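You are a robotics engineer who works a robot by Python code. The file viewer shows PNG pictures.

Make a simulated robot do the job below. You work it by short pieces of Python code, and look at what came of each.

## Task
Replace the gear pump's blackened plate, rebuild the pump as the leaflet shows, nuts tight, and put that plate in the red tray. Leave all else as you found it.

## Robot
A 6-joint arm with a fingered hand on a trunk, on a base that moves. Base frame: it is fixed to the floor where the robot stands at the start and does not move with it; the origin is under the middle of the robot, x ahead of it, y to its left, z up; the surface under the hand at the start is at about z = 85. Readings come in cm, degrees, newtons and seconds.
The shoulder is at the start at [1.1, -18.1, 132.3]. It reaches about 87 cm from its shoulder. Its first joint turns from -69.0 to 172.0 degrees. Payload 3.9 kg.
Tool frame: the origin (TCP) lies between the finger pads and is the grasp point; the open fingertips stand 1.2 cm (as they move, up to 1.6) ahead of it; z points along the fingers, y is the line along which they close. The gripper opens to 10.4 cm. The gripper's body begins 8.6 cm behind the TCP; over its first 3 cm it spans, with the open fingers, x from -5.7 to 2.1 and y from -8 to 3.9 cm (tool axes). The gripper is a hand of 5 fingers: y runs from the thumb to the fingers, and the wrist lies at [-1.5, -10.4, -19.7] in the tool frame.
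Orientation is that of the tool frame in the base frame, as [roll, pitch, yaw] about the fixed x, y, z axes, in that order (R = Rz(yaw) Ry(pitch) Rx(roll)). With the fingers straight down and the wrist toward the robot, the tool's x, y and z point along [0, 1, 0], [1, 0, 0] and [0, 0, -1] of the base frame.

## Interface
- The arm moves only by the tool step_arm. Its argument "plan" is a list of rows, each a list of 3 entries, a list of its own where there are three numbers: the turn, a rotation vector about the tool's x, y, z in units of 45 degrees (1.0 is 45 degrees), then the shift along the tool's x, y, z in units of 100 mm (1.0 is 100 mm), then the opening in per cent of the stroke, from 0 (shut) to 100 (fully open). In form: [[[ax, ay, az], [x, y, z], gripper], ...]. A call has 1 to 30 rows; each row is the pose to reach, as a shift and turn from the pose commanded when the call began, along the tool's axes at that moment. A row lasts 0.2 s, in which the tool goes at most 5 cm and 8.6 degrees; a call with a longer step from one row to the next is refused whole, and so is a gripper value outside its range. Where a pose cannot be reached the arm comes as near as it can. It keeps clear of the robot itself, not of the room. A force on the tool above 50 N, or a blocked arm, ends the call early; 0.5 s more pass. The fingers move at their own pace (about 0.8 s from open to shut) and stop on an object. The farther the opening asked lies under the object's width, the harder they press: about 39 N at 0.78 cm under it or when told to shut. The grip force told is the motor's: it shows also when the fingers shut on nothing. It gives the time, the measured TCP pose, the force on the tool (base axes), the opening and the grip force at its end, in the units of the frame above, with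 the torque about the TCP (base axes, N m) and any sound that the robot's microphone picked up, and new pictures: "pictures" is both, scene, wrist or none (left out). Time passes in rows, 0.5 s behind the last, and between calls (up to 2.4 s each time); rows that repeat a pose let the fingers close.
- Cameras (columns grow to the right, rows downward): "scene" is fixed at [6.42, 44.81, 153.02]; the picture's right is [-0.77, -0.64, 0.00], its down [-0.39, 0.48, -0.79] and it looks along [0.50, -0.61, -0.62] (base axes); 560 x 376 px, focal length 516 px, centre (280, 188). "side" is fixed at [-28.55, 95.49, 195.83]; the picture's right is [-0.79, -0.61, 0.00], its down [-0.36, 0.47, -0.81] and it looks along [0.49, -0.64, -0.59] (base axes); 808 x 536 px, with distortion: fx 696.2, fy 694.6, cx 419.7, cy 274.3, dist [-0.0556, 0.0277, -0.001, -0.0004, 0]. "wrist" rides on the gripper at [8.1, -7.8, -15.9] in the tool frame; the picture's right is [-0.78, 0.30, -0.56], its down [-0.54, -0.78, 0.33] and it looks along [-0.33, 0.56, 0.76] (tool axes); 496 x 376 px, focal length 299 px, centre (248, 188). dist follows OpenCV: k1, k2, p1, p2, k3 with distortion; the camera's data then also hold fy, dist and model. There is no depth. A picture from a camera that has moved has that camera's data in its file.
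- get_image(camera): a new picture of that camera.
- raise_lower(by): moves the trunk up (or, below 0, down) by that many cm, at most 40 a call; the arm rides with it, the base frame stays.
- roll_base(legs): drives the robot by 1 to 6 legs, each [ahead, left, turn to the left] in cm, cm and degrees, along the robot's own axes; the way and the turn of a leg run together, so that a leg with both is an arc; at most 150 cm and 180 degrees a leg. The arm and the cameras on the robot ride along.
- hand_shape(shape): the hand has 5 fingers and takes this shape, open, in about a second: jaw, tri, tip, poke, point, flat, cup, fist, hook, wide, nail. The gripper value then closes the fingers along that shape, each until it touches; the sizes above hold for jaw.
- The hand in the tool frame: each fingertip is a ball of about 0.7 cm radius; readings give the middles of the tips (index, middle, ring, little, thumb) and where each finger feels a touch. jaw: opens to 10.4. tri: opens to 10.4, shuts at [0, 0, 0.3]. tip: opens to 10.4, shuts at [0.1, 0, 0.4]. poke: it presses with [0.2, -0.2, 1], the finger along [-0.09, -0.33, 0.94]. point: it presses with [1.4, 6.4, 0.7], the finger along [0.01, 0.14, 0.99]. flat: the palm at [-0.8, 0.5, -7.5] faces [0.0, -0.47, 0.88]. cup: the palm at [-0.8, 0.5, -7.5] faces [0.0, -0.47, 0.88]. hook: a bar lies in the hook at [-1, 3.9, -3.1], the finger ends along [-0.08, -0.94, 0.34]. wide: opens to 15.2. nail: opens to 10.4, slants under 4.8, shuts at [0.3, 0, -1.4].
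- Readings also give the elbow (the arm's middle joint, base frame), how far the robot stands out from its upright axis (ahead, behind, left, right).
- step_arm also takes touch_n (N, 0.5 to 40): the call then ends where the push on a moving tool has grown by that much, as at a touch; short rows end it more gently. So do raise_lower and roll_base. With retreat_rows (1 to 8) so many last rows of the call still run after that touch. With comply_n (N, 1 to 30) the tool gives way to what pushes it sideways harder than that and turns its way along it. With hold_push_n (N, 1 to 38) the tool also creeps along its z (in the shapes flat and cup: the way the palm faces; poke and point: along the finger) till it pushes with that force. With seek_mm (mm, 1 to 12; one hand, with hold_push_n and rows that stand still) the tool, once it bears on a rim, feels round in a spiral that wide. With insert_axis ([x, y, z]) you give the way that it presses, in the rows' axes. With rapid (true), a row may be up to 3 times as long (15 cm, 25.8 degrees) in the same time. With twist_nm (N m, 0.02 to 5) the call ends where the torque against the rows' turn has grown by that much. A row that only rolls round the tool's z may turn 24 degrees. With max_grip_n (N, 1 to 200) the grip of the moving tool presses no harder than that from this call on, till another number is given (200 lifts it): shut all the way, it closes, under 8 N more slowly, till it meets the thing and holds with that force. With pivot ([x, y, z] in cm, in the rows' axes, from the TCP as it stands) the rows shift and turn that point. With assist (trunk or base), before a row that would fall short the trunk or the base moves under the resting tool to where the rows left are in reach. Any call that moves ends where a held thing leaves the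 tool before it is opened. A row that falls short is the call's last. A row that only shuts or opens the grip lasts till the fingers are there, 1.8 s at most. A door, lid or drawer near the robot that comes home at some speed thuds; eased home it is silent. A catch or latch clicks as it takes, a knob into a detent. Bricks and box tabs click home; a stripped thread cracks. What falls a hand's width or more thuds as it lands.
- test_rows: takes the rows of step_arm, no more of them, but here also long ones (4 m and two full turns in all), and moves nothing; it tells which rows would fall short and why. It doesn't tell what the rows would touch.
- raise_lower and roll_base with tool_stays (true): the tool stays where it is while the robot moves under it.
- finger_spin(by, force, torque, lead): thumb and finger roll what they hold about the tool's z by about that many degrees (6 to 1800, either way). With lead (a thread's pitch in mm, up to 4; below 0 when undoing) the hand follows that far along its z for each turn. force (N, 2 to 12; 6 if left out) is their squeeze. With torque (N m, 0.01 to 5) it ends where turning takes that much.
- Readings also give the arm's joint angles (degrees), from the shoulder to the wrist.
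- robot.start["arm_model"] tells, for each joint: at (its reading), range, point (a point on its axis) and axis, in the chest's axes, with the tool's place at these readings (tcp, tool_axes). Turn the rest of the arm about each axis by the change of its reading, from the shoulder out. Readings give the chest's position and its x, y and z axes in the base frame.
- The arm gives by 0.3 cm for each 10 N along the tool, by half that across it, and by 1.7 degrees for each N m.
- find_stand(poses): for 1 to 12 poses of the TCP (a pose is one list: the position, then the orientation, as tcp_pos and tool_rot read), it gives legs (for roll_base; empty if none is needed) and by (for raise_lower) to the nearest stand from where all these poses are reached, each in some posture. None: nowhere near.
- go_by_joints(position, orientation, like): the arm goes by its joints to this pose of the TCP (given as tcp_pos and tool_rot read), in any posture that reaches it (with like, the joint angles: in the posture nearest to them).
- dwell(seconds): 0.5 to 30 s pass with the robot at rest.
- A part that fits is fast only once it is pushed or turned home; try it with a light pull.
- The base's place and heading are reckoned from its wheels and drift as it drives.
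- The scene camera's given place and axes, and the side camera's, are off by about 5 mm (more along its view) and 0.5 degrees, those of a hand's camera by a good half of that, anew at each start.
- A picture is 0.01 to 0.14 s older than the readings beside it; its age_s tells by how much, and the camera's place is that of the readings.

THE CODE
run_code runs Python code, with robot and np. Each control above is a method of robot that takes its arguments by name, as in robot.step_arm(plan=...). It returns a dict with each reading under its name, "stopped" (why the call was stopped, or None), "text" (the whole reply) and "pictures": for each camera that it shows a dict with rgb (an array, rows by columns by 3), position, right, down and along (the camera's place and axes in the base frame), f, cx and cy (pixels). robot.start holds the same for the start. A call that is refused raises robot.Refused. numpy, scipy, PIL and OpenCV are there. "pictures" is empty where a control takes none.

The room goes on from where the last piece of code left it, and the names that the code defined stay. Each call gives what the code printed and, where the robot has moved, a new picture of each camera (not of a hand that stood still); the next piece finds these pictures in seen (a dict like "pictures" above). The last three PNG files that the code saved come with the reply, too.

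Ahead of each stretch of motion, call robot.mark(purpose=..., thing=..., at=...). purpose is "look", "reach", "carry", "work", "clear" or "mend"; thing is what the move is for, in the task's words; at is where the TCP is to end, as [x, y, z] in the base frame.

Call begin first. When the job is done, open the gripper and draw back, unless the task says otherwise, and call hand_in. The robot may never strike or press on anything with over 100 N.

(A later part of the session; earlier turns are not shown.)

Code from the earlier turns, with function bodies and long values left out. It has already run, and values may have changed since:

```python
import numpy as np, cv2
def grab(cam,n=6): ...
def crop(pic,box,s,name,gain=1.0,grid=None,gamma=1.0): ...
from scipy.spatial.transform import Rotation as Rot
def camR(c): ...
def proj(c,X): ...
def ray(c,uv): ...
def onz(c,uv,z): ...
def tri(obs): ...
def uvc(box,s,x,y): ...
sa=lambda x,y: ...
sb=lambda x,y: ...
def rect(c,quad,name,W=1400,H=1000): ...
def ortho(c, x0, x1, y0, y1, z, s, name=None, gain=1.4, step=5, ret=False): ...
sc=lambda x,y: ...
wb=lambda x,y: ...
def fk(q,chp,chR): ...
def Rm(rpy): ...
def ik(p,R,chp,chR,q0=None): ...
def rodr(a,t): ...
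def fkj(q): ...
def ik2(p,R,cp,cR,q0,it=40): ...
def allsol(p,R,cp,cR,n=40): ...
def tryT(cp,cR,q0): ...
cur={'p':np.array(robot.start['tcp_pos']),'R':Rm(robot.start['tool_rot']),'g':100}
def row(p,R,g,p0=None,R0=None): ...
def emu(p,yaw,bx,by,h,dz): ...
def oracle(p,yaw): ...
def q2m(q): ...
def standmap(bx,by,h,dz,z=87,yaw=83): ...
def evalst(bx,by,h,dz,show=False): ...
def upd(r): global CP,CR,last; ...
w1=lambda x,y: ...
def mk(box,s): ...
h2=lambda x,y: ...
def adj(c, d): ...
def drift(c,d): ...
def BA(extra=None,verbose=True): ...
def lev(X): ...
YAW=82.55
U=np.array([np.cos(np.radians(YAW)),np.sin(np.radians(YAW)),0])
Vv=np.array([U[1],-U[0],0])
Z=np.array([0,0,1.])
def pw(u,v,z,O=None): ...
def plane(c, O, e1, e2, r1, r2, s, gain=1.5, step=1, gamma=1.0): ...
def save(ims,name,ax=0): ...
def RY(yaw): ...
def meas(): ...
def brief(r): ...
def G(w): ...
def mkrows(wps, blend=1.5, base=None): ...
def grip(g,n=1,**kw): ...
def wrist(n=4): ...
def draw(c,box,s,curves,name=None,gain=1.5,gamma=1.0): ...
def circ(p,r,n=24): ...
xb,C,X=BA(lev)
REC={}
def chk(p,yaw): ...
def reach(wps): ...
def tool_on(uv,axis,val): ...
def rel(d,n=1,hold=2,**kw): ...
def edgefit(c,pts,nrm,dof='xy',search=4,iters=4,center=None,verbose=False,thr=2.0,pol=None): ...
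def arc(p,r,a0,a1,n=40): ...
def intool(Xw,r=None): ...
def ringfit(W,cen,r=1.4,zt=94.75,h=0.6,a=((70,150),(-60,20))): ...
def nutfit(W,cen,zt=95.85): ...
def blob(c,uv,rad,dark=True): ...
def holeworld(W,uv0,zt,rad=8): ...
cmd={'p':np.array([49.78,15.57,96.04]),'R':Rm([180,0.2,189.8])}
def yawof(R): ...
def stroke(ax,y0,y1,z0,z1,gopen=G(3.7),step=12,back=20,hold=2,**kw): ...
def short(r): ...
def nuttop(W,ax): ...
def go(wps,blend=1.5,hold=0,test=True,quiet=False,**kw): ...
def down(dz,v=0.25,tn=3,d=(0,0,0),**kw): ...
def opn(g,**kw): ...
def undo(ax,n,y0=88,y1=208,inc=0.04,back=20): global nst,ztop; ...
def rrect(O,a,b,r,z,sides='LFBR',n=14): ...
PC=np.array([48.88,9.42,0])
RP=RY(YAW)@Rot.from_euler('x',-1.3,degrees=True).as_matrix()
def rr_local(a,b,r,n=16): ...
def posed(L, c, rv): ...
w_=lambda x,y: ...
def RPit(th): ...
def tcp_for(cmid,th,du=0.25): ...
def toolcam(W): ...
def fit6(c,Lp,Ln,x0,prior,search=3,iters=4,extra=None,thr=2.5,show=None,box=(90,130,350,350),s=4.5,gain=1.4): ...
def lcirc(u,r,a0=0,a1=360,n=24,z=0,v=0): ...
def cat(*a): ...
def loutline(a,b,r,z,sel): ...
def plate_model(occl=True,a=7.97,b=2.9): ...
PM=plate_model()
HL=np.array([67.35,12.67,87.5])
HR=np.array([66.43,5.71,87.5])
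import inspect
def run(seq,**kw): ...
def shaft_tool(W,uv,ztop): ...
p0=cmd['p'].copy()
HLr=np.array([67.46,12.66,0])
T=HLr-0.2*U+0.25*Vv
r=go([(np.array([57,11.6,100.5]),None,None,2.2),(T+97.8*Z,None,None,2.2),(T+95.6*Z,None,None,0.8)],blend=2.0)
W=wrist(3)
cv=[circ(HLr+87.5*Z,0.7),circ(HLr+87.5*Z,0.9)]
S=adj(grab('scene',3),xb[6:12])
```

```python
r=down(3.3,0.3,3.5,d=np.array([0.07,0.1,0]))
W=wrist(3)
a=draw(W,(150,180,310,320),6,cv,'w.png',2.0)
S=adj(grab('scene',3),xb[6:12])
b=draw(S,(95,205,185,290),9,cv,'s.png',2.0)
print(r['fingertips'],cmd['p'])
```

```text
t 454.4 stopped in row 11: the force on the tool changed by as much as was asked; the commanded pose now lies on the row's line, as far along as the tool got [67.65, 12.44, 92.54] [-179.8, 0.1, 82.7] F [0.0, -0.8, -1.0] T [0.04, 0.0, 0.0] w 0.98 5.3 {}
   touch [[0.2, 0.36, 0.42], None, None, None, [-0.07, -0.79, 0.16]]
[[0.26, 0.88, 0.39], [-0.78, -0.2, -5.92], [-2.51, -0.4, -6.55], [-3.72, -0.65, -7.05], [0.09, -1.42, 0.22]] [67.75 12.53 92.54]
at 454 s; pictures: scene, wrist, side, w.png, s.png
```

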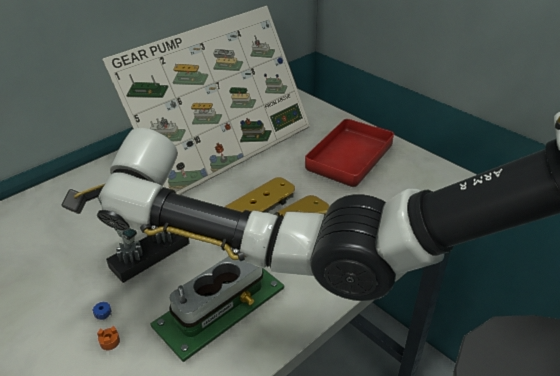

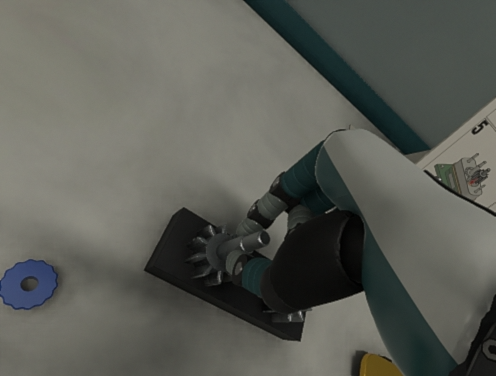

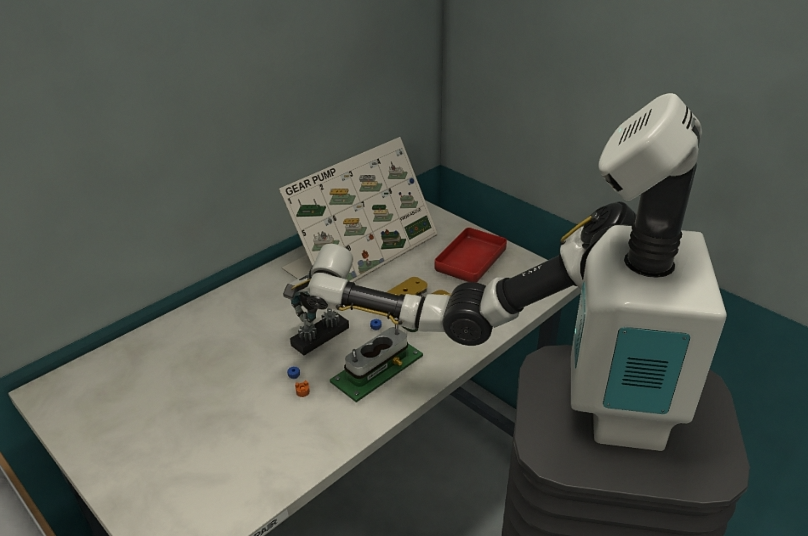

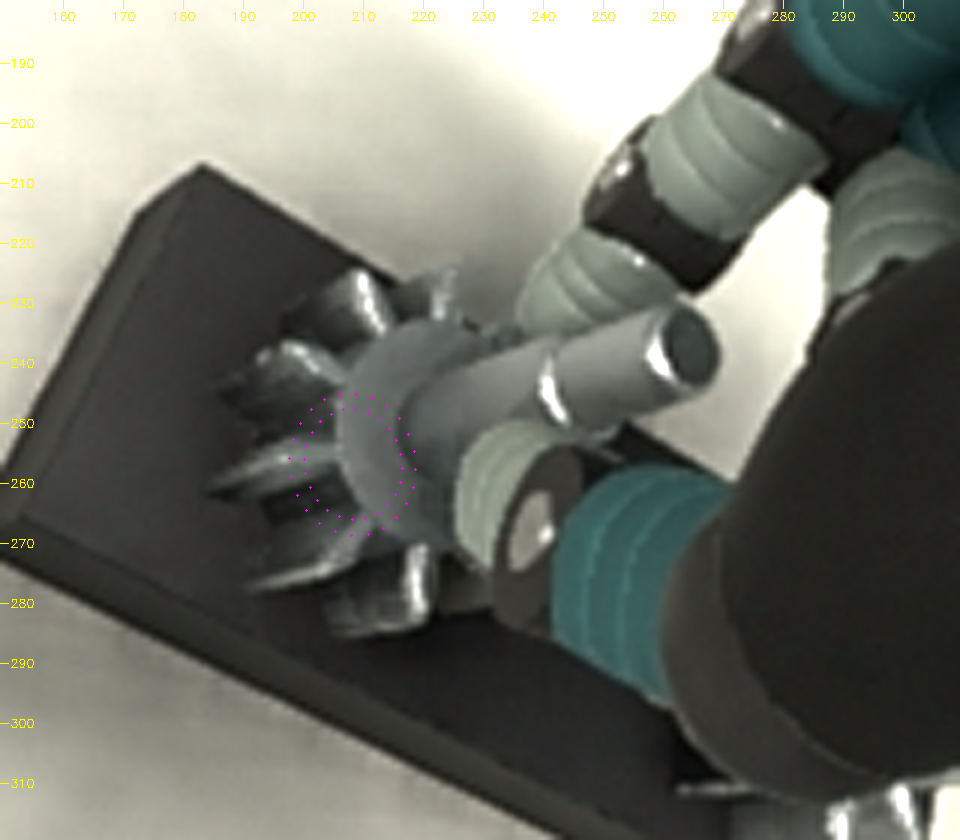

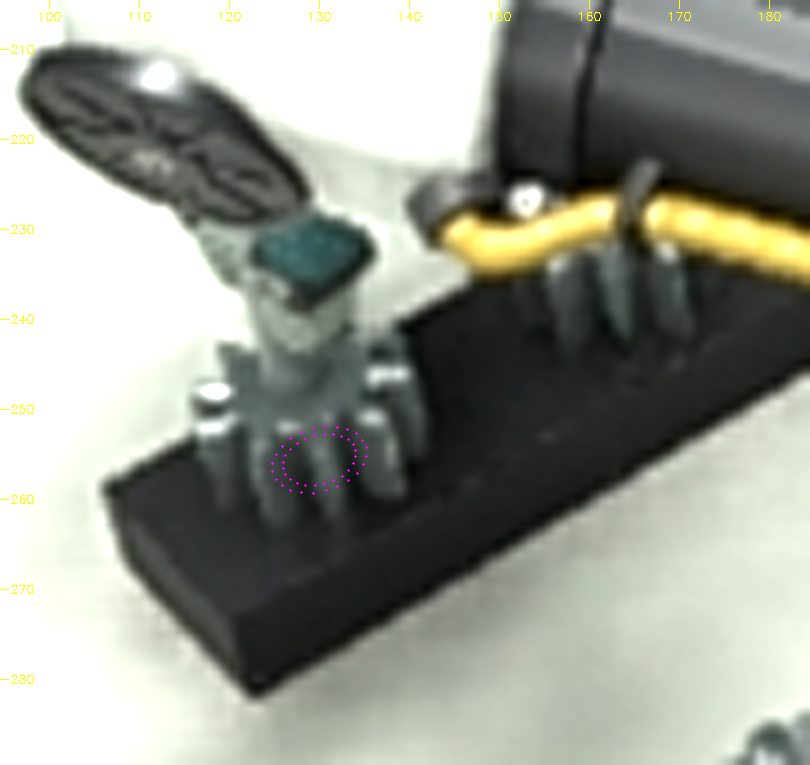

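```python
REC['drv_park']={'p':cmd['p'].copy(),'meas':np.array(r['tcp_pos']),'W':W}
robot.mark(purpose='clear',thing='drive gear',at=list(cmd['p']+5*Z))
p0=cmd['p'].copy(); g=G(2.85)
r=run([(p0,cmd['R'],g)]); short(r)
REC['drv_park']['W2']=wrist(3); REC['drv_park']['meas2']=np.array(r['tcp_pos'])
HPK=pw(1.5,9.8,0)
print(HPK)
print(reach([(p0+5*Z,YAW),(pw(0.4,0,97),YAW),(pw(0.4,0,91.4),YAW),(pw(0.4,0,98),YAW),(HPK+97*Z,YAW),(HPK+86.9*Z,YAW)]))
a=draw(REC['drv_park']['W2'],(150,180,310,320),6,cv,'w.png',2.0)
```

```text
t 455.8 None [67.55, 12.43, 92.55] [-179.9, 0.1, 82.7] F [-0.03, -0.03, -0.37] T [-0.03, -0.01, 0.0] w 3.1 0.0 {}
[58.79  9.64  0.  ]
ok
at 456 s; pictures: scene, wrist, side, w.png
```

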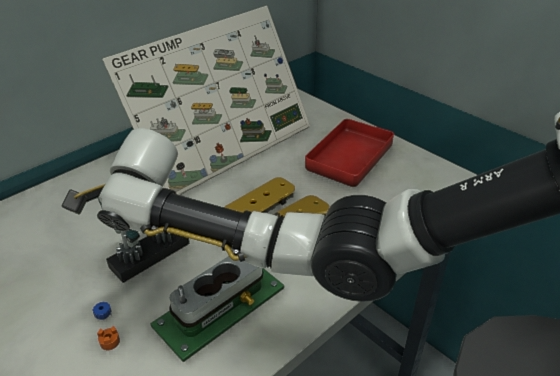

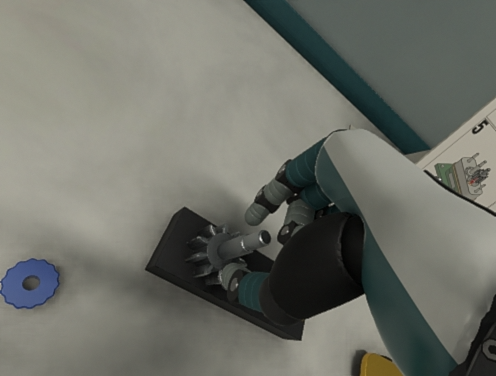

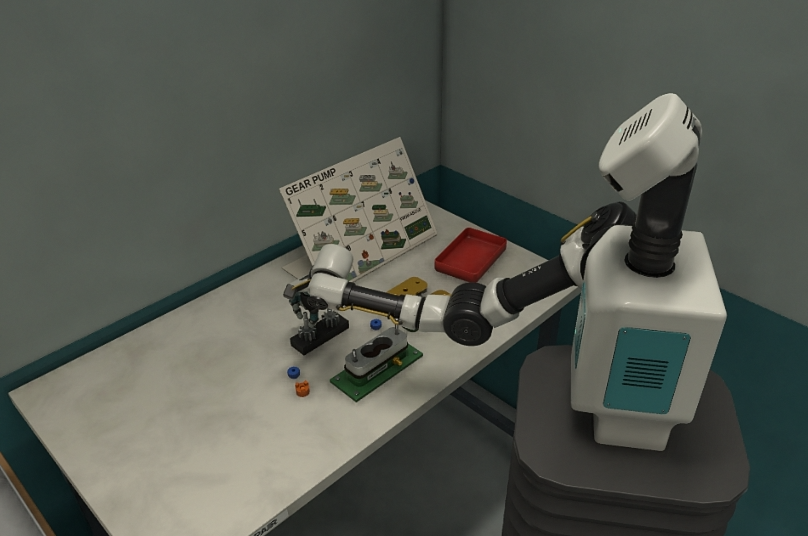

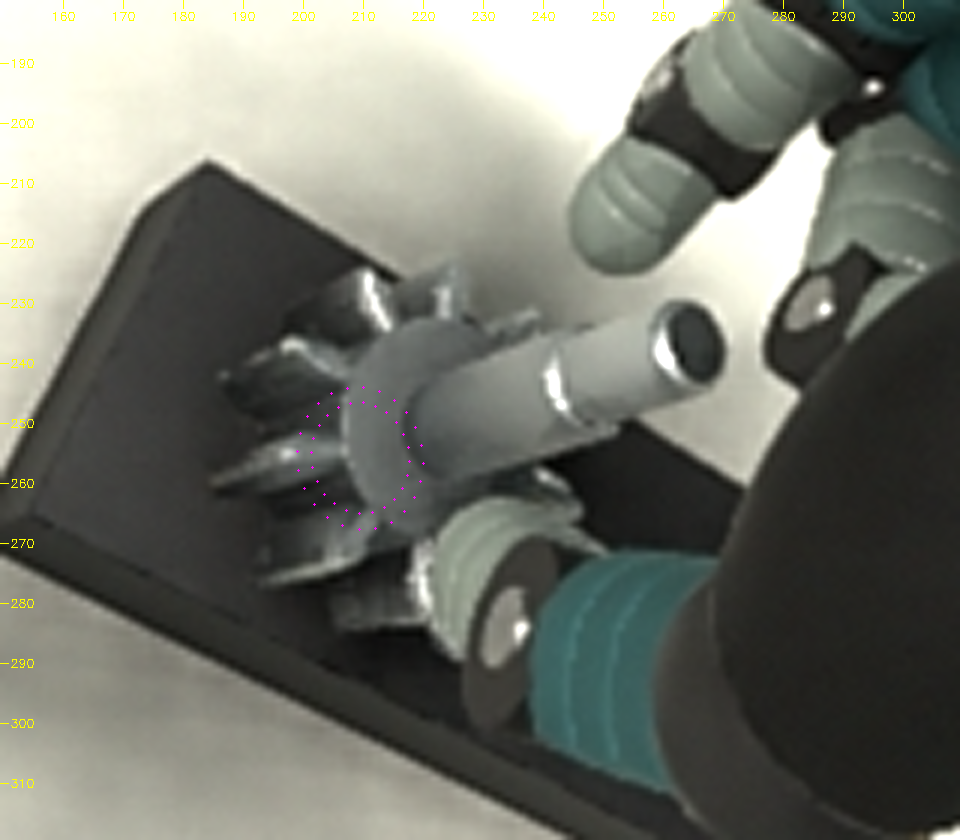

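```python
p0=cmd['p'].copy()
r=go([(p0+4.6*Z,None,None,1.6),(pw(0.4,0,97.3),RY(YAW),None,3.5)],blend=1.2)
robot.mark(purpose='reach',thing='housing',at=list(pw(0.4,0,91.4)))
r=robot.hand_shape(shape='tri'); upd(r); cur['g']=100
r=go([(pw(0.4,0,93.9),RY(YAW),G(7.2),1.2)])
W=wrist(3); Wh0=W
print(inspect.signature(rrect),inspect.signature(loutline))
```

```text
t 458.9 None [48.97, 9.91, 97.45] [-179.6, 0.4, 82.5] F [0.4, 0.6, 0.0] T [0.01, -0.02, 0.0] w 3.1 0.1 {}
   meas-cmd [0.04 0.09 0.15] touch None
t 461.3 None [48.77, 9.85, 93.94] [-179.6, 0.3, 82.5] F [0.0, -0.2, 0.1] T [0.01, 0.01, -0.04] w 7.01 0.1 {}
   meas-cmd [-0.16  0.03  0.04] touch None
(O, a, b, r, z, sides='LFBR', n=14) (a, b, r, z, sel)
at 461 s; pictures: scene, wrist, side
```

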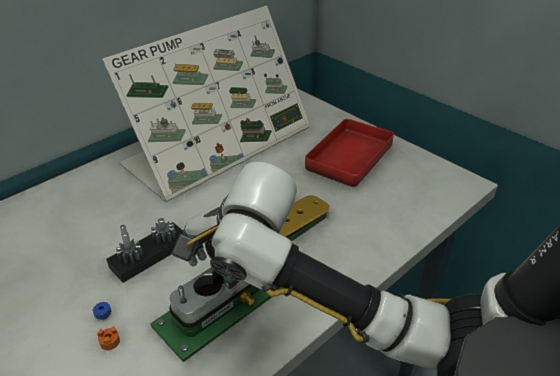

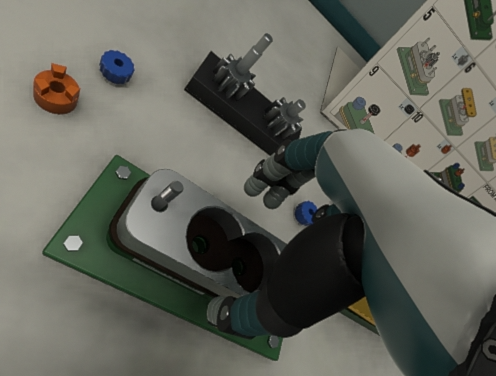

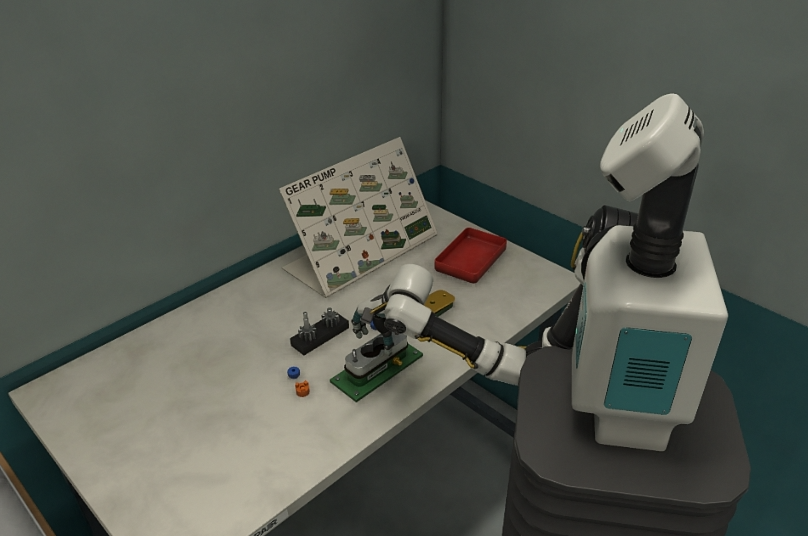

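```python
def rr(O,a,b,r,z,n=8,yaw=None):
    pts=[]
    u_,v_=(U,Vv) if yaw is None else (np.array([np.cos(np.radians(yaw)),np.sin(np.radians(yaw)),0]),np.array([np.sin(np.radians(yaw)),-np.cos(np.radians(yaw)),0]))
    for (su,sv,a0) in [(1,1,0),(-1,1,90),(-1,-1,180),(1,-1,270)]:
        for t in np.radians(np.linspace(a0,a0+90,n)):
            pts.append((su*(a-r)+r*np.cos(t),sv*(b-r)+r*np.sin(t)))
    pts.append(pts[0]); out=[]
    for p_,q_ in zip(pts[:-1],pts[1:]):
        m_=max(1,int(np.hypot(q_[0]-p_[0],q_[1]-p_[1])/0.3))
        for k_ in range(m_): out.append((p_[0]+(q_[0]-p_[0])*k_/m_,p_[1]+(q_[1]-p_[1])*k_/m_))
    O=np.array([O[0],O[1],0.0])
    return np.array([O+u*u_+v*v_+z*Z for u,v in out])
def housing_curves(O,z=91.9):
    O=np.array([O[0],O[1],0.0])
    return [rr(O,7.7,2.65,1.4,z),circ(O+1.8*U+z*Z,2.2,40),circ(O-1.8*U+z*Z,2.2,40),circ(O+6.3*U+z*Z,0.49),circ(O-6.3*U+z*Z,0.49)]
studs=[circ(pw(6.3,0,95.05),0.36),circ(pw(-6.3,0,95.05),0.36)]
a=draw(W,(100,150,320,340),4,housing_curves(PC)+studs+[circ(pw(1.8,0,89.5),0.69),circ(pw(-1.8,0,89.5),0.69)],'w.png',1.6,0.8)
print(last['fingertips'])
```

```text
[[0.88, 4.08, 0.39], [-0.92, 4.17, 0.38], [-2.6, -0.69, -5.5], [-3.64, -0.79, -6.17], [-0.04, -4.32, 0.29]]
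at 461 s; pictures: w.png
```

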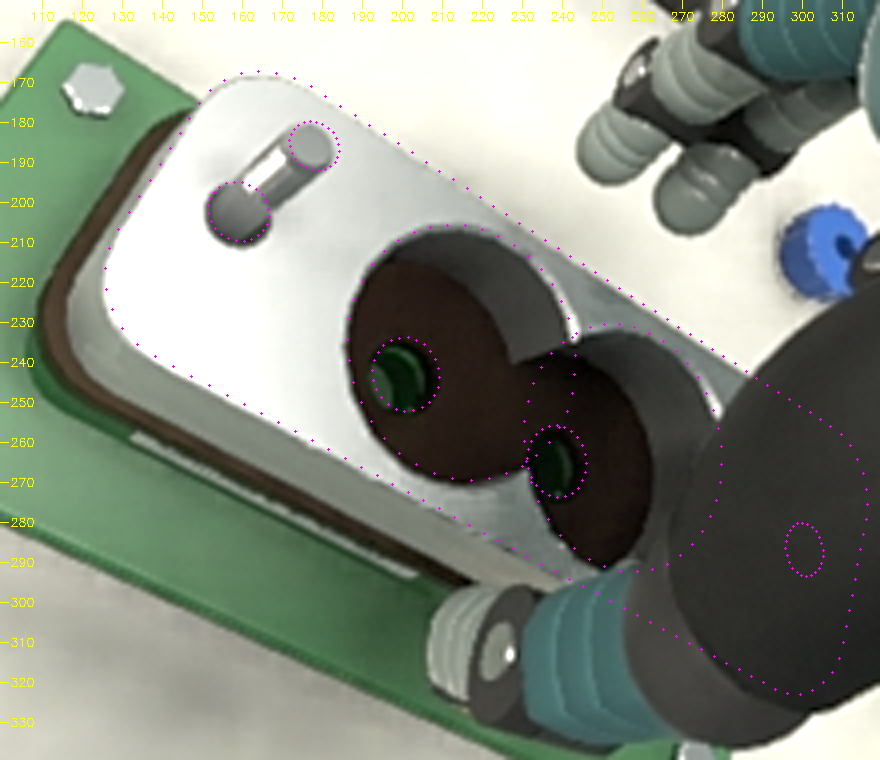

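```python
r=down(2.55,0.6,4,d=0.2*Vv-0.1*U)
Wh1=wrist(3); REC['hous_open']={'p':cmd['p'].copy(),'meas':np.array(r['tcp_pos']),'W':Wh1}
r=run([(cmd['p'],cmd['R'],0)]*3,max_grip_n=25); short(r); print(r['fingertips'],r.get('touch'))
W=wrist(3); REC['hous_pump']={'p':cmd['p'].copy(),'meas':np.array(r['tcp_pos']),'rot':r['tool_rot'],'W':W}
a=draw(W,(100,150,320,340),4,housing_curves(PC)+studs,'w.png',1.6,0.8)
```

```text
t 462.7 None [48.98, 9.63, 91.25] [-179.6, 0.3, 82.5] F [1.0, 0.2, 0.2] T [0.02, -0.01, 0.01] w 7.23 0.1 {}
   touch None
t 465.1 None [49.04, 9.57, 91.47] [179.9, 0.4, 82.4] F [0.3, -0.2, 0.97] T [-0.07, -0.18, -0.03] w 3.63 24.5 {}
[[0.8, 2.63, 0.42], [-0.82, 2.62, 0.43], [-2.42, -0.54, -6.49], [-3.61, -0.67, -6.9], [0.23, -2.89, 0.24]] [[0.85, 2.6, 0.4], [-0.59, 2.58, 0.88], None, None, [0.25, -2.68, 0.31]]
at 465 s; pictures: scene, wrist, side, w.png
```

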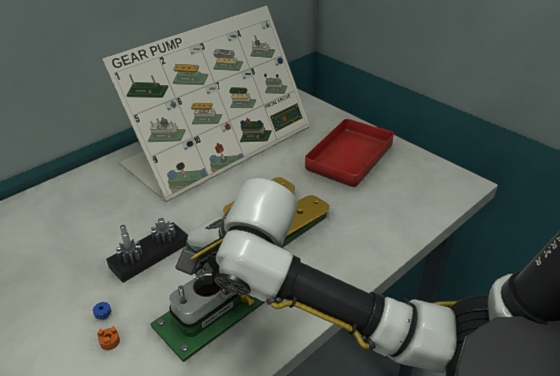

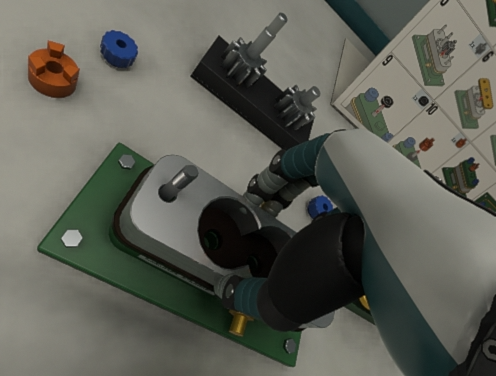

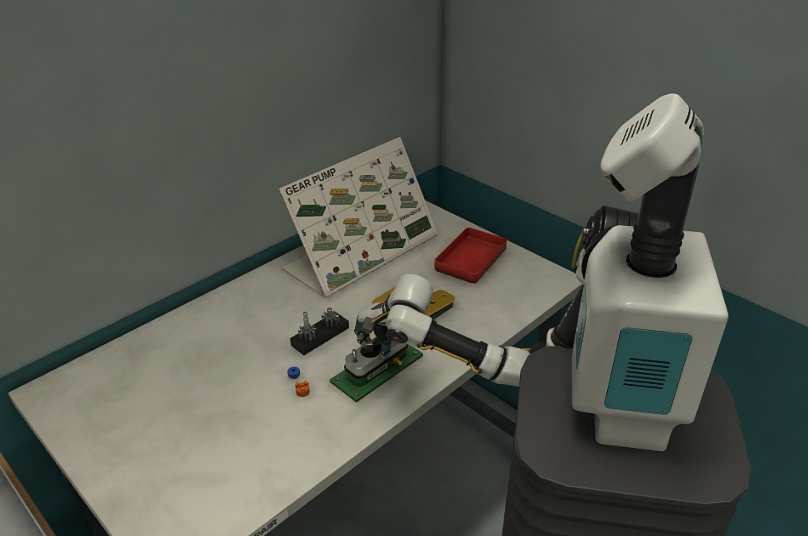

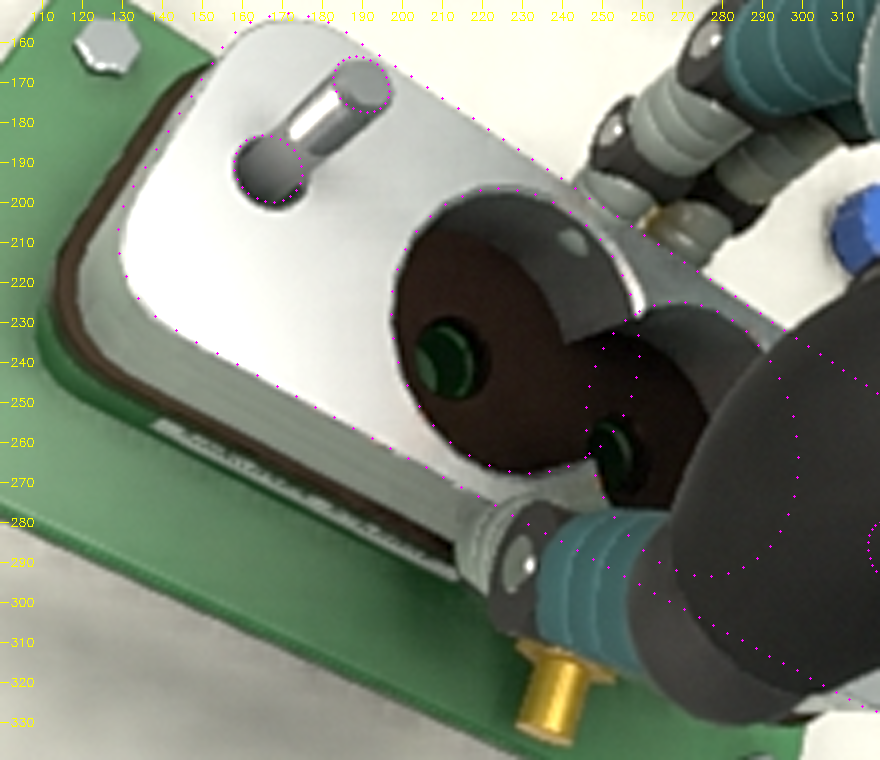

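```python
robot.mark(purpose='carry',thing='housing',at=list(HPK+87*Z))
p0=cmd['p'].copy()
r=run([(p0+dz*Z,cmd['R'],0) for dz in [0.2,0.6,1.1,1.7,2.4,3.1,3.8,4.5,5.2,5.9,6.5,6.9]],touch_n=16,max_grip_n=20); short(r); print(r['fingertips'])
W=wrist(3); Wh2=W
dz=r['tcp_pos'][2]-REC['hous_pump']['meas'][2]
a=draw(W,(100,150,320,340),4,housing_curves(PC,91.9+dz)+studs,'w.png',1.6,0.8)
S=adj(grab('scene',3),xb[6:12])
b=crop(S,(140,200,300,360),6,'s.png',1.3)
```

```text
t 468.5 None [48.99, 9.69, 98.15] [-179.6, 0.3, 82.4] F [-0.4, 1.2, -3.0] T [0.04, 0.01, 0.0] w 3.5 20.5 {}
[[0.77, 2.73, 0.38], [-0.99, 2.73, 0.47], [-2.51, -0.39, -6.5], [-3.62, -0.51, -7.12], [0.23, -2.89, 0.24]]
at 469 s; pictures: scene, wrist, side, w.png, s.png
```

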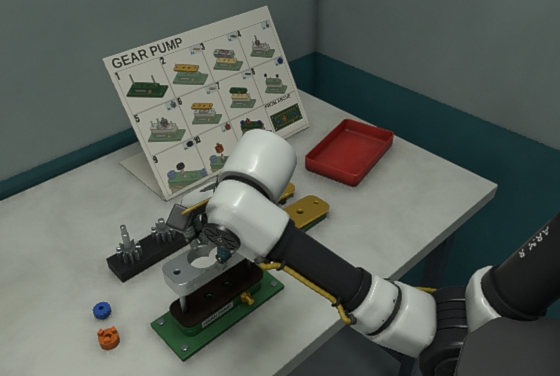

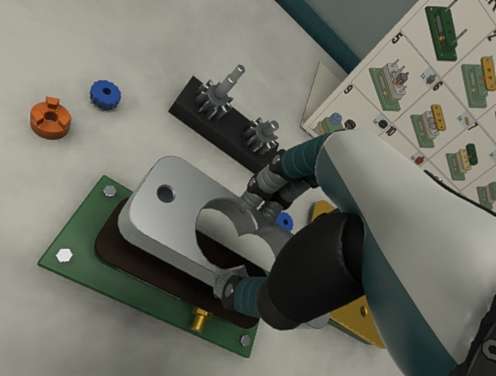

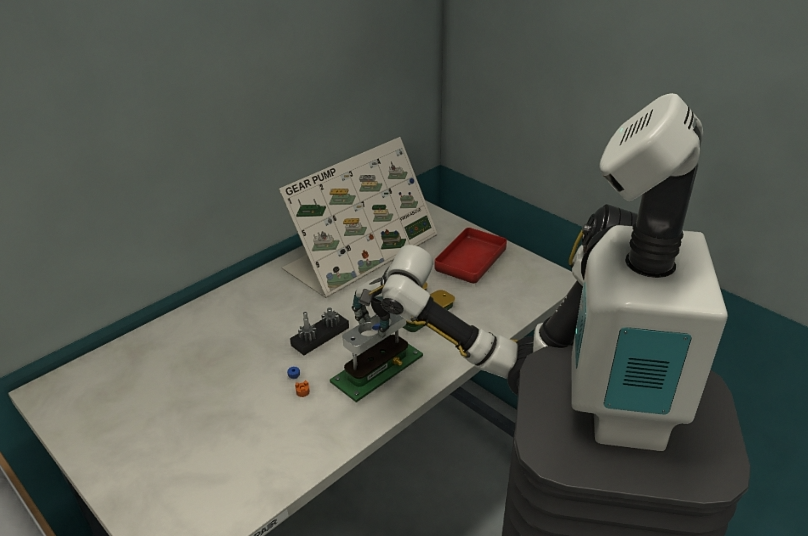

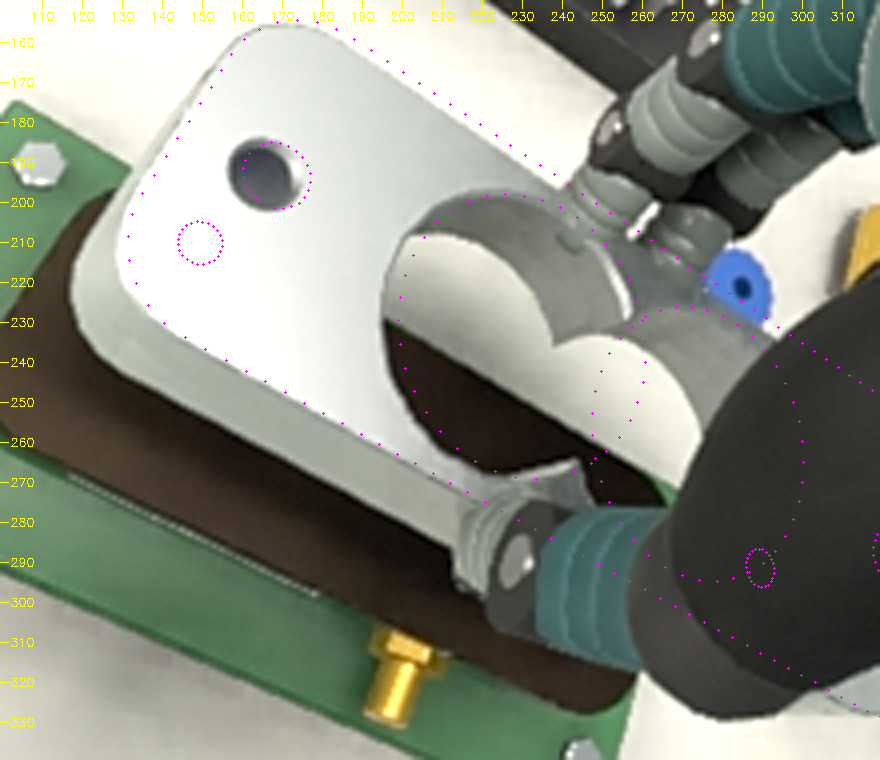

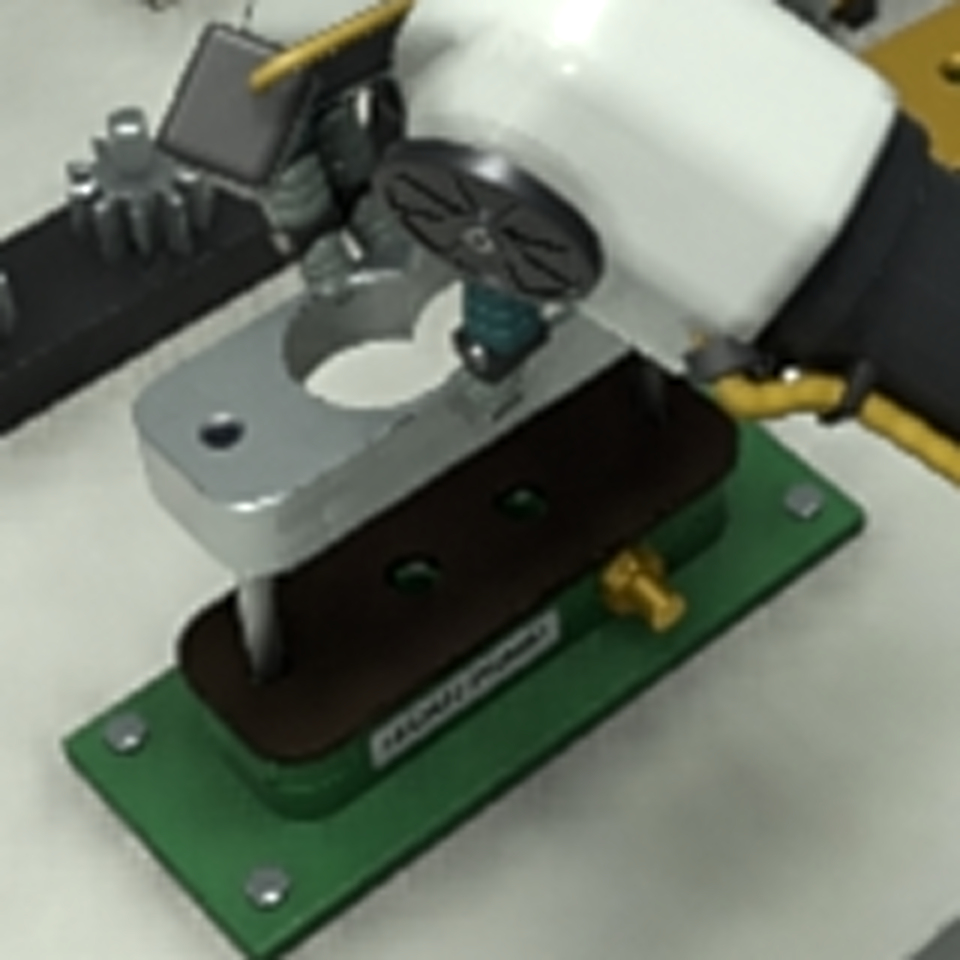

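```python
T=HPK+0.15*U+0.1*Vv
p0=cmd['p'].copy()
r=go([(np.array([T[0],T[1],p0[2]]),None,None,2.2),(T+88.3*Z,None,None,2.0)],blend=3.0)
W=wrist(3); Wh3=W
r=down(1.7,0.25,4.5)
W=wrist(3)
a=crop(W,(100,120,340,340),4,'w.png',1.4,10)
print(r['fingertips'],cmd['p'])
```

```text
t 472.2 None [58.92, 9.6, 88.25] [-179.6, 0.3, 82.4] F [0.2, 0.7, -2.6] T [0.0, 0.01, 0.03] w 3.49 20.5 {}
   meas-cmd [ 0.01 -0.17 -0.05] touch [[0.81, 2.49, 0.48], [-0.73, 2.53, 0.86], None, None, [0.18, -2.78, 0.35]]
t 474.1 stopped in row 7: the force on the tool changed by as much as was asked; the commanded pose now lies on the row's line, as far along as the tool got [58.83, 9.63, 87.42] [-179.7, 0.5, 82.5] F [-0.4, 0.4, -2.1] T [-0.01, -0.01, 0.01] w 3.52 19.6 {}
   touch [[0.75, 2.56, 0.37], [-0.71, 2.52, 0.9], None, None, [0.26, -2.88, 0.31]]
[[0.84, 2.63, 0.41], [-0.99, 2.73, 0.47], [-2.51, -0.39, -6.5], [-3.62, -0.51, -7.12], [0.25, -2.91, 0.3]] [58.91  9.77 87.42]
at 474 s; pictures: scene, wrist, side, w.png
```

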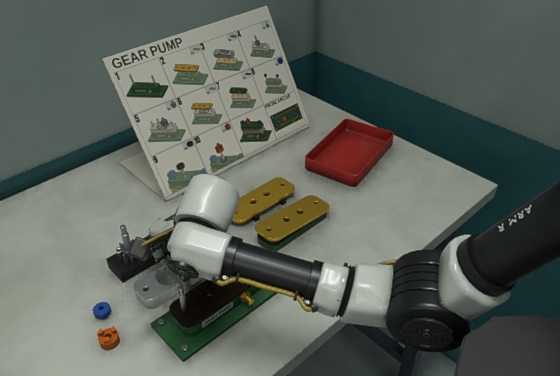

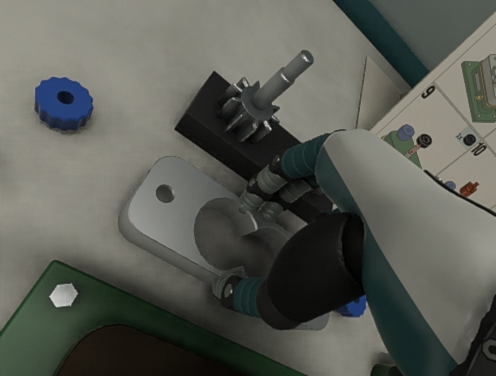

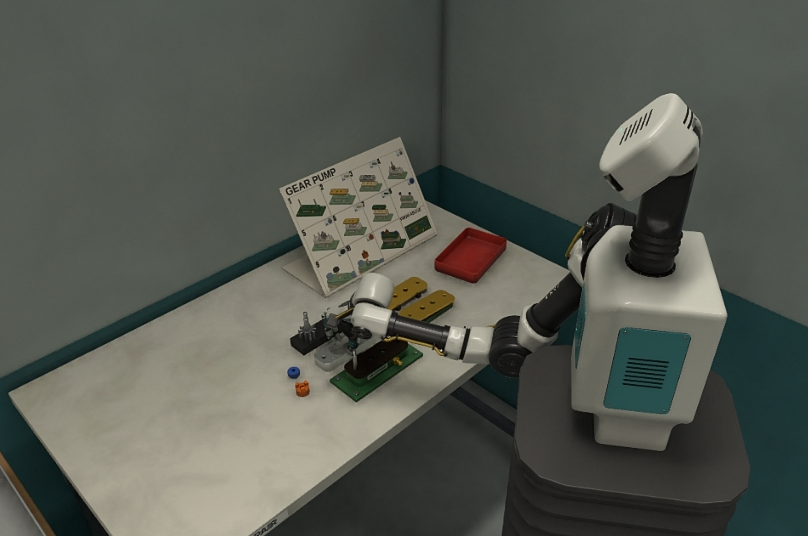

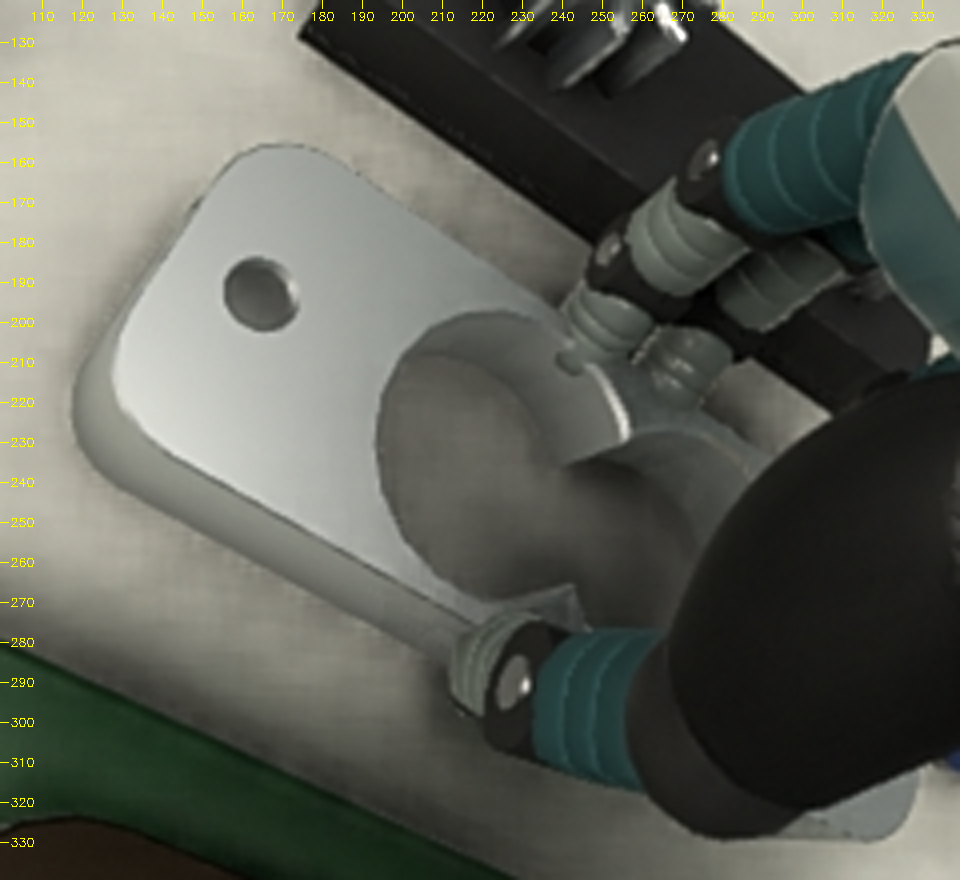

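```python
p1=cmd['p']-0.15*Z
r=run([(p1,cmd['R'],0),(p1,cmd['R'],0),(p1,cmd['R'],G(7.0))]); short(r)
W=wrist(3)
REC['hous_park']={'p':cmd['p'].copy(),'R':cmd['R'].copy(),'meas':np.array(r['tcp_pos']),'W':W}
a=draw(W,(100,120,340,340),4,housing_curves(np.array(r['tcp_pos'])-0.1*U-0.1*Vv,87.6),'w.png',1.4)
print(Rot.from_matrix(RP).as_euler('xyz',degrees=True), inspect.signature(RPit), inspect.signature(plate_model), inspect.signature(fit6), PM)
print(REC['up_pump'], REC['up_park']['x'])
```

```text
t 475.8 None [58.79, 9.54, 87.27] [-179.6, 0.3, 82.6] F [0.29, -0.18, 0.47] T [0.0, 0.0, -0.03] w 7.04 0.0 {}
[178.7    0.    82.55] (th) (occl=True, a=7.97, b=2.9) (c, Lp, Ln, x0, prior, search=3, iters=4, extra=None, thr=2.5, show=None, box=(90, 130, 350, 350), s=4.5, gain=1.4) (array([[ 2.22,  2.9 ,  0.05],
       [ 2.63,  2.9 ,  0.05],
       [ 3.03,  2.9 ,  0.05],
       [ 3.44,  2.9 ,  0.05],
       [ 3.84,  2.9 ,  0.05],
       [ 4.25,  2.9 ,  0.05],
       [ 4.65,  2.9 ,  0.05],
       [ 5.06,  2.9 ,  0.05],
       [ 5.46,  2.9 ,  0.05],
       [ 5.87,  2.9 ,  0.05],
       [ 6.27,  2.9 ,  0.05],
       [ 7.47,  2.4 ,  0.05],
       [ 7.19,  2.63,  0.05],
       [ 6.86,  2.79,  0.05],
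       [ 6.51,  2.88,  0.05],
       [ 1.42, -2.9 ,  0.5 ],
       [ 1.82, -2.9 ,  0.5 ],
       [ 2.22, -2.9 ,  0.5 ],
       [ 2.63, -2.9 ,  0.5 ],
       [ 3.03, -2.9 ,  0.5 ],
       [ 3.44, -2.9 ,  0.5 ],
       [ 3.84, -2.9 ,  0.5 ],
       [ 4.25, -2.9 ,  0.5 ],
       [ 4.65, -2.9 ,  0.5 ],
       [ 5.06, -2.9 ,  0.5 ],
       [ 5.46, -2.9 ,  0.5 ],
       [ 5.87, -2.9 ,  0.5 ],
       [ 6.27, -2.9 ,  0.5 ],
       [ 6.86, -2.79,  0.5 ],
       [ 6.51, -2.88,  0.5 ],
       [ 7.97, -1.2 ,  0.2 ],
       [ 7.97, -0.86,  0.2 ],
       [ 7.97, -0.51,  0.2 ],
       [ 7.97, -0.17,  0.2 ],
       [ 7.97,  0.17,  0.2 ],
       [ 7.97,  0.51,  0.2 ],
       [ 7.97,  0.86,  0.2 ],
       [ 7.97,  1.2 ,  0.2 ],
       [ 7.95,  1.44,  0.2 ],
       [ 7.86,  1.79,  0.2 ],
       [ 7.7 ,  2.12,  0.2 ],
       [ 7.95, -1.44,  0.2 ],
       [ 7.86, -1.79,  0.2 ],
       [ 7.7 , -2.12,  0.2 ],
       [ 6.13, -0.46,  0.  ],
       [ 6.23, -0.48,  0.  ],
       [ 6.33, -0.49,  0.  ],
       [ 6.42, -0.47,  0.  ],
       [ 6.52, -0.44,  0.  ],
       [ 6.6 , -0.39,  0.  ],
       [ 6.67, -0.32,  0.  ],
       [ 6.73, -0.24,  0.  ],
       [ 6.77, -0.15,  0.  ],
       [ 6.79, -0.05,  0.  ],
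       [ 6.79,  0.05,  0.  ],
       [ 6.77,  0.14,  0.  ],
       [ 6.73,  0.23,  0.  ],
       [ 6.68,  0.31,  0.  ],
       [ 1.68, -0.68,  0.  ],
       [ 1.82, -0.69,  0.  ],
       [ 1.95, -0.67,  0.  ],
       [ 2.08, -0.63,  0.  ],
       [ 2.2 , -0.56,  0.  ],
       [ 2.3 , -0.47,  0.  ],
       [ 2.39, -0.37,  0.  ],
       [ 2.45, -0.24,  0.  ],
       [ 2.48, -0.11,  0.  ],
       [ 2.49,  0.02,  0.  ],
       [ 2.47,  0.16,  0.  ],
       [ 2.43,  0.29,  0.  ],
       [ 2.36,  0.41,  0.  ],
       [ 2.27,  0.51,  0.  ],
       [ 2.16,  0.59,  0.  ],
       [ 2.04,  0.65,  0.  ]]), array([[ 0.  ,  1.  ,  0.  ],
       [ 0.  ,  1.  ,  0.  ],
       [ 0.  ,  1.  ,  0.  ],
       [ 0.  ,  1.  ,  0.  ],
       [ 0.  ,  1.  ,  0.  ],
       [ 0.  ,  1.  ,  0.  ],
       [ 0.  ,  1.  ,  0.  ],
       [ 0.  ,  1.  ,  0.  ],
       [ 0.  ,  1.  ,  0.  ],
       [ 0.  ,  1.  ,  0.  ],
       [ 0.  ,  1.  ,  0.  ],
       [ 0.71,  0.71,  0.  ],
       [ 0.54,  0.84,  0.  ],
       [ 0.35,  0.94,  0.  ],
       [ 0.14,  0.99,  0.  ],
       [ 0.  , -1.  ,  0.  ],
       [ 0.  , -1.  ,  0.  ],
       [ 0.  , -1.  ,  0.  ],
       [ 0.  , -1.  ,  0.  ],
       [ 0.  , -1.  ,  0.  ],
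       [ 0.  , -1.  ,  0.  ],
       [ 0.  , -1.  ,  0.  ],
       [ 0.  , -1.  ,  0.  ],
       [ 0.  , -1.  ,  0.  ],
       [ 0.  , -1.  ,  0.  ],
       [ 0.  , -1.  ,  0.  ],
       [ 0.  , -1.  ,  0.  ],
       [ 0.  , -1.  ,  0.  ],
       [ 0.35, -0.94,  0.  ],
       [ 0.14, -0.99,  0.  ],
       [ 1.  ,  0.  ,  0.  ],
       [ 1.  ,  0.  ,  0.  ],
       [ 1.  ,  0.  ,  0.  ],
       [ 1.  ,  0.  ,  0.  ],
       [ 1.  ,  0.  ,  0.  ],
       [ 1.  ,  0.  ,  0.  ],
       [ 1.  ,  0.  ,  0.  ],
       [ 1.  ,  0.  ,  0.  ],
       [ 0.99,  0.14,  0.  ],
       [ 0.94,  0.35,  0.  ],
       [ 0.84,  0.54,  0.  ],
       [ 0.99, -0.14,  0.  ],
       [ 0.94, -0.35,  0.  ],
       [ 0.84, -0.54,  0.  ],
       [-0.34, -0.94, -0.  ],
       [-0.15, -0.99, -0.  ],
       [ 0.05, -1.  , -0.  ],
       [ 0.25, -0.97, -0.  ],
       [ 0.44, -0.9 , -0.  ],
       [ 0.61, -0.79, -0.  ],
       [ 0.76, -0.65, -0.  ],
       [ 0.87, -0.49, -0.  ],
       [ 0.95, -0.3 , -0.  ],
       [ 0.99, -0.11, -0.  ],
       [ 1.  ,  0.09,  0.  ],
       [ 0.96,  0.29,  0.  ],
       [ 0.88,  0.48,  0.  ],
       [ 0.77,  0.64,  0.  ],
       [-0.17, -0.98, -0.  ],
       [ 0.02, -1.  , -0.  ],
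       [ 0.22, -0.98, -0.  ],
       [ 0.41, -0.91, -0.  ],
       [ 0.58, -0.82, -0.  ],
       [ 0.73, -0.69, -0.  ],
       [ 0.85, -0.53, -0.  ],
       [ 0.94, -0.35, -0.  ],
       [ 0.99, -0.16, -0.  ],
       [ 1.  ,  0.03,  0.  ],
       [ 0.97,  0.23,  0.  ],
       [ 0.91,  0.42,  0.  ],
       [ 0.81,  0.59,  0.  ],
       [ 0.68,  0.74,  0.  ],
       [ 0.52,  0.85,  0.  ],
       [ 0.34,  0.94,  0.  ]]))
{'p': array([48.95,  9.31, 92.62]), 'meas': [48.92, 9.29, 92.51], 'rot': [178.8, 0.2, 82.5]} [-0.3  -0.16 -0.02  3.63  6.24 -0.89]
at 476 s; pictures: scene, wrist, side, w.png
```

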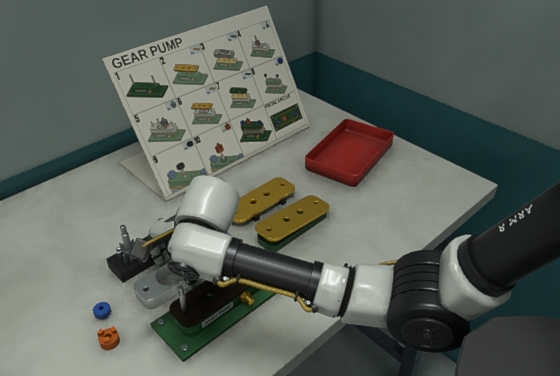

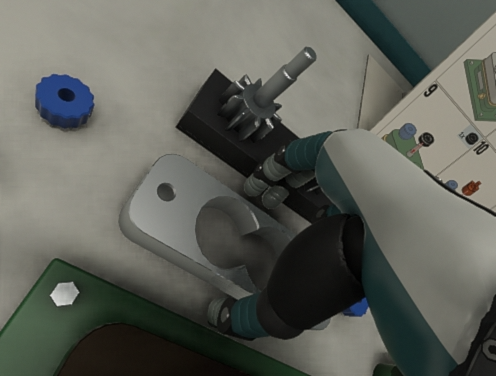

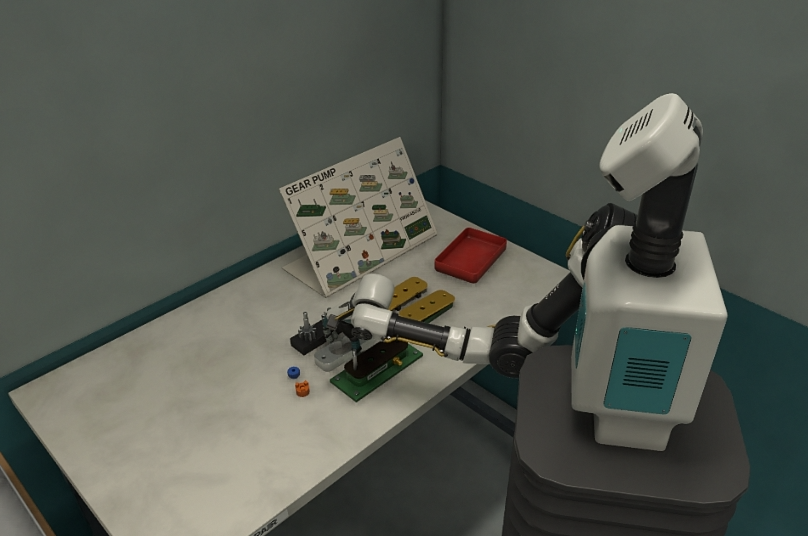

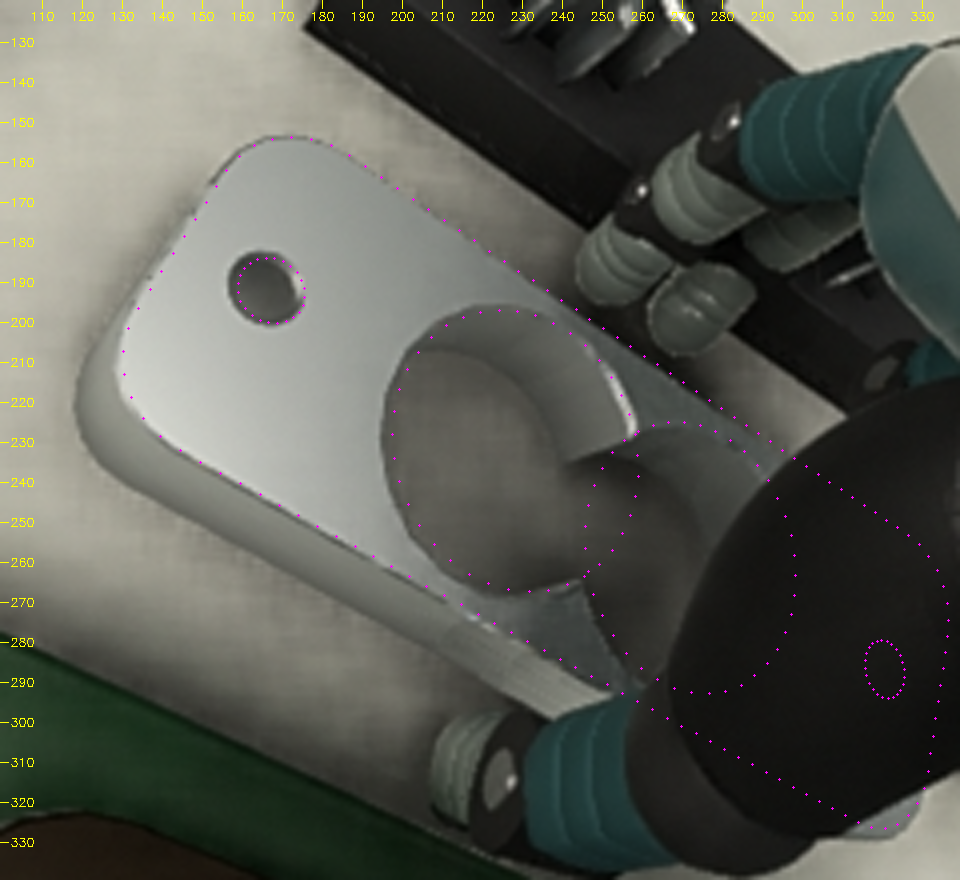

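```python
robot.mark(purpose='reach',thing='blackened plate',at=list(pw(0.25,0,89.5)))
p0=cmd['p'].copy()
r=go([(np.array([p0[0],p0[1],93.3]),None,None,1.8),(pw(0.25,0.15,93.3),RP,G(7.5),2.5),(pw(0.25,0.15,91.3),RP,G(7.5),1.0)],blend=1.5)
W=wrist(3); Wb0=W
def plate_curves(O,z,yaw=None):
    O=np.array([O[0],O[1],0.0]); u_=U if yaw is None else np.array([np.cos(np.radians(yaw)),np.sin(np.radians(yaw)),0])
    return [rr(O,7.97,2.9,1.6,z,yaw=yaw),circ(O+1.8*u_+z*Z,0.69),circ(O-1.8*u_+z*Z,0.69),circ(O+6.3*u_+z*Z,0.49),circ(O-6.3*u_+z*Z,0.49)]
a=draw(W,(90,140,330,340),4,plate_curves(PC,89.5)+studs,'w.png',1.8,0.7)
print(r['fingertips'])
```

```text
t 479.1 None [49.02, 9.52, 91.23] [179.0, 0.4, 82.5] F [-0.1, 0.3, -0.1] T [-0.01, -0.03, 0.0] w 7.4 0.0 {}
   meas-cmd [-0.04 -0.13 -0.07] touch None
[[0.83, 4.31, 0.45], [-0.95, 4.35, 0.37], [-2.5, -0.72, -5.62], [-3.57, -0.88, -6.21], [0.0, -4.53, 0.24]]
at 479 s; pictures: scene, wrist, side, w.png
```

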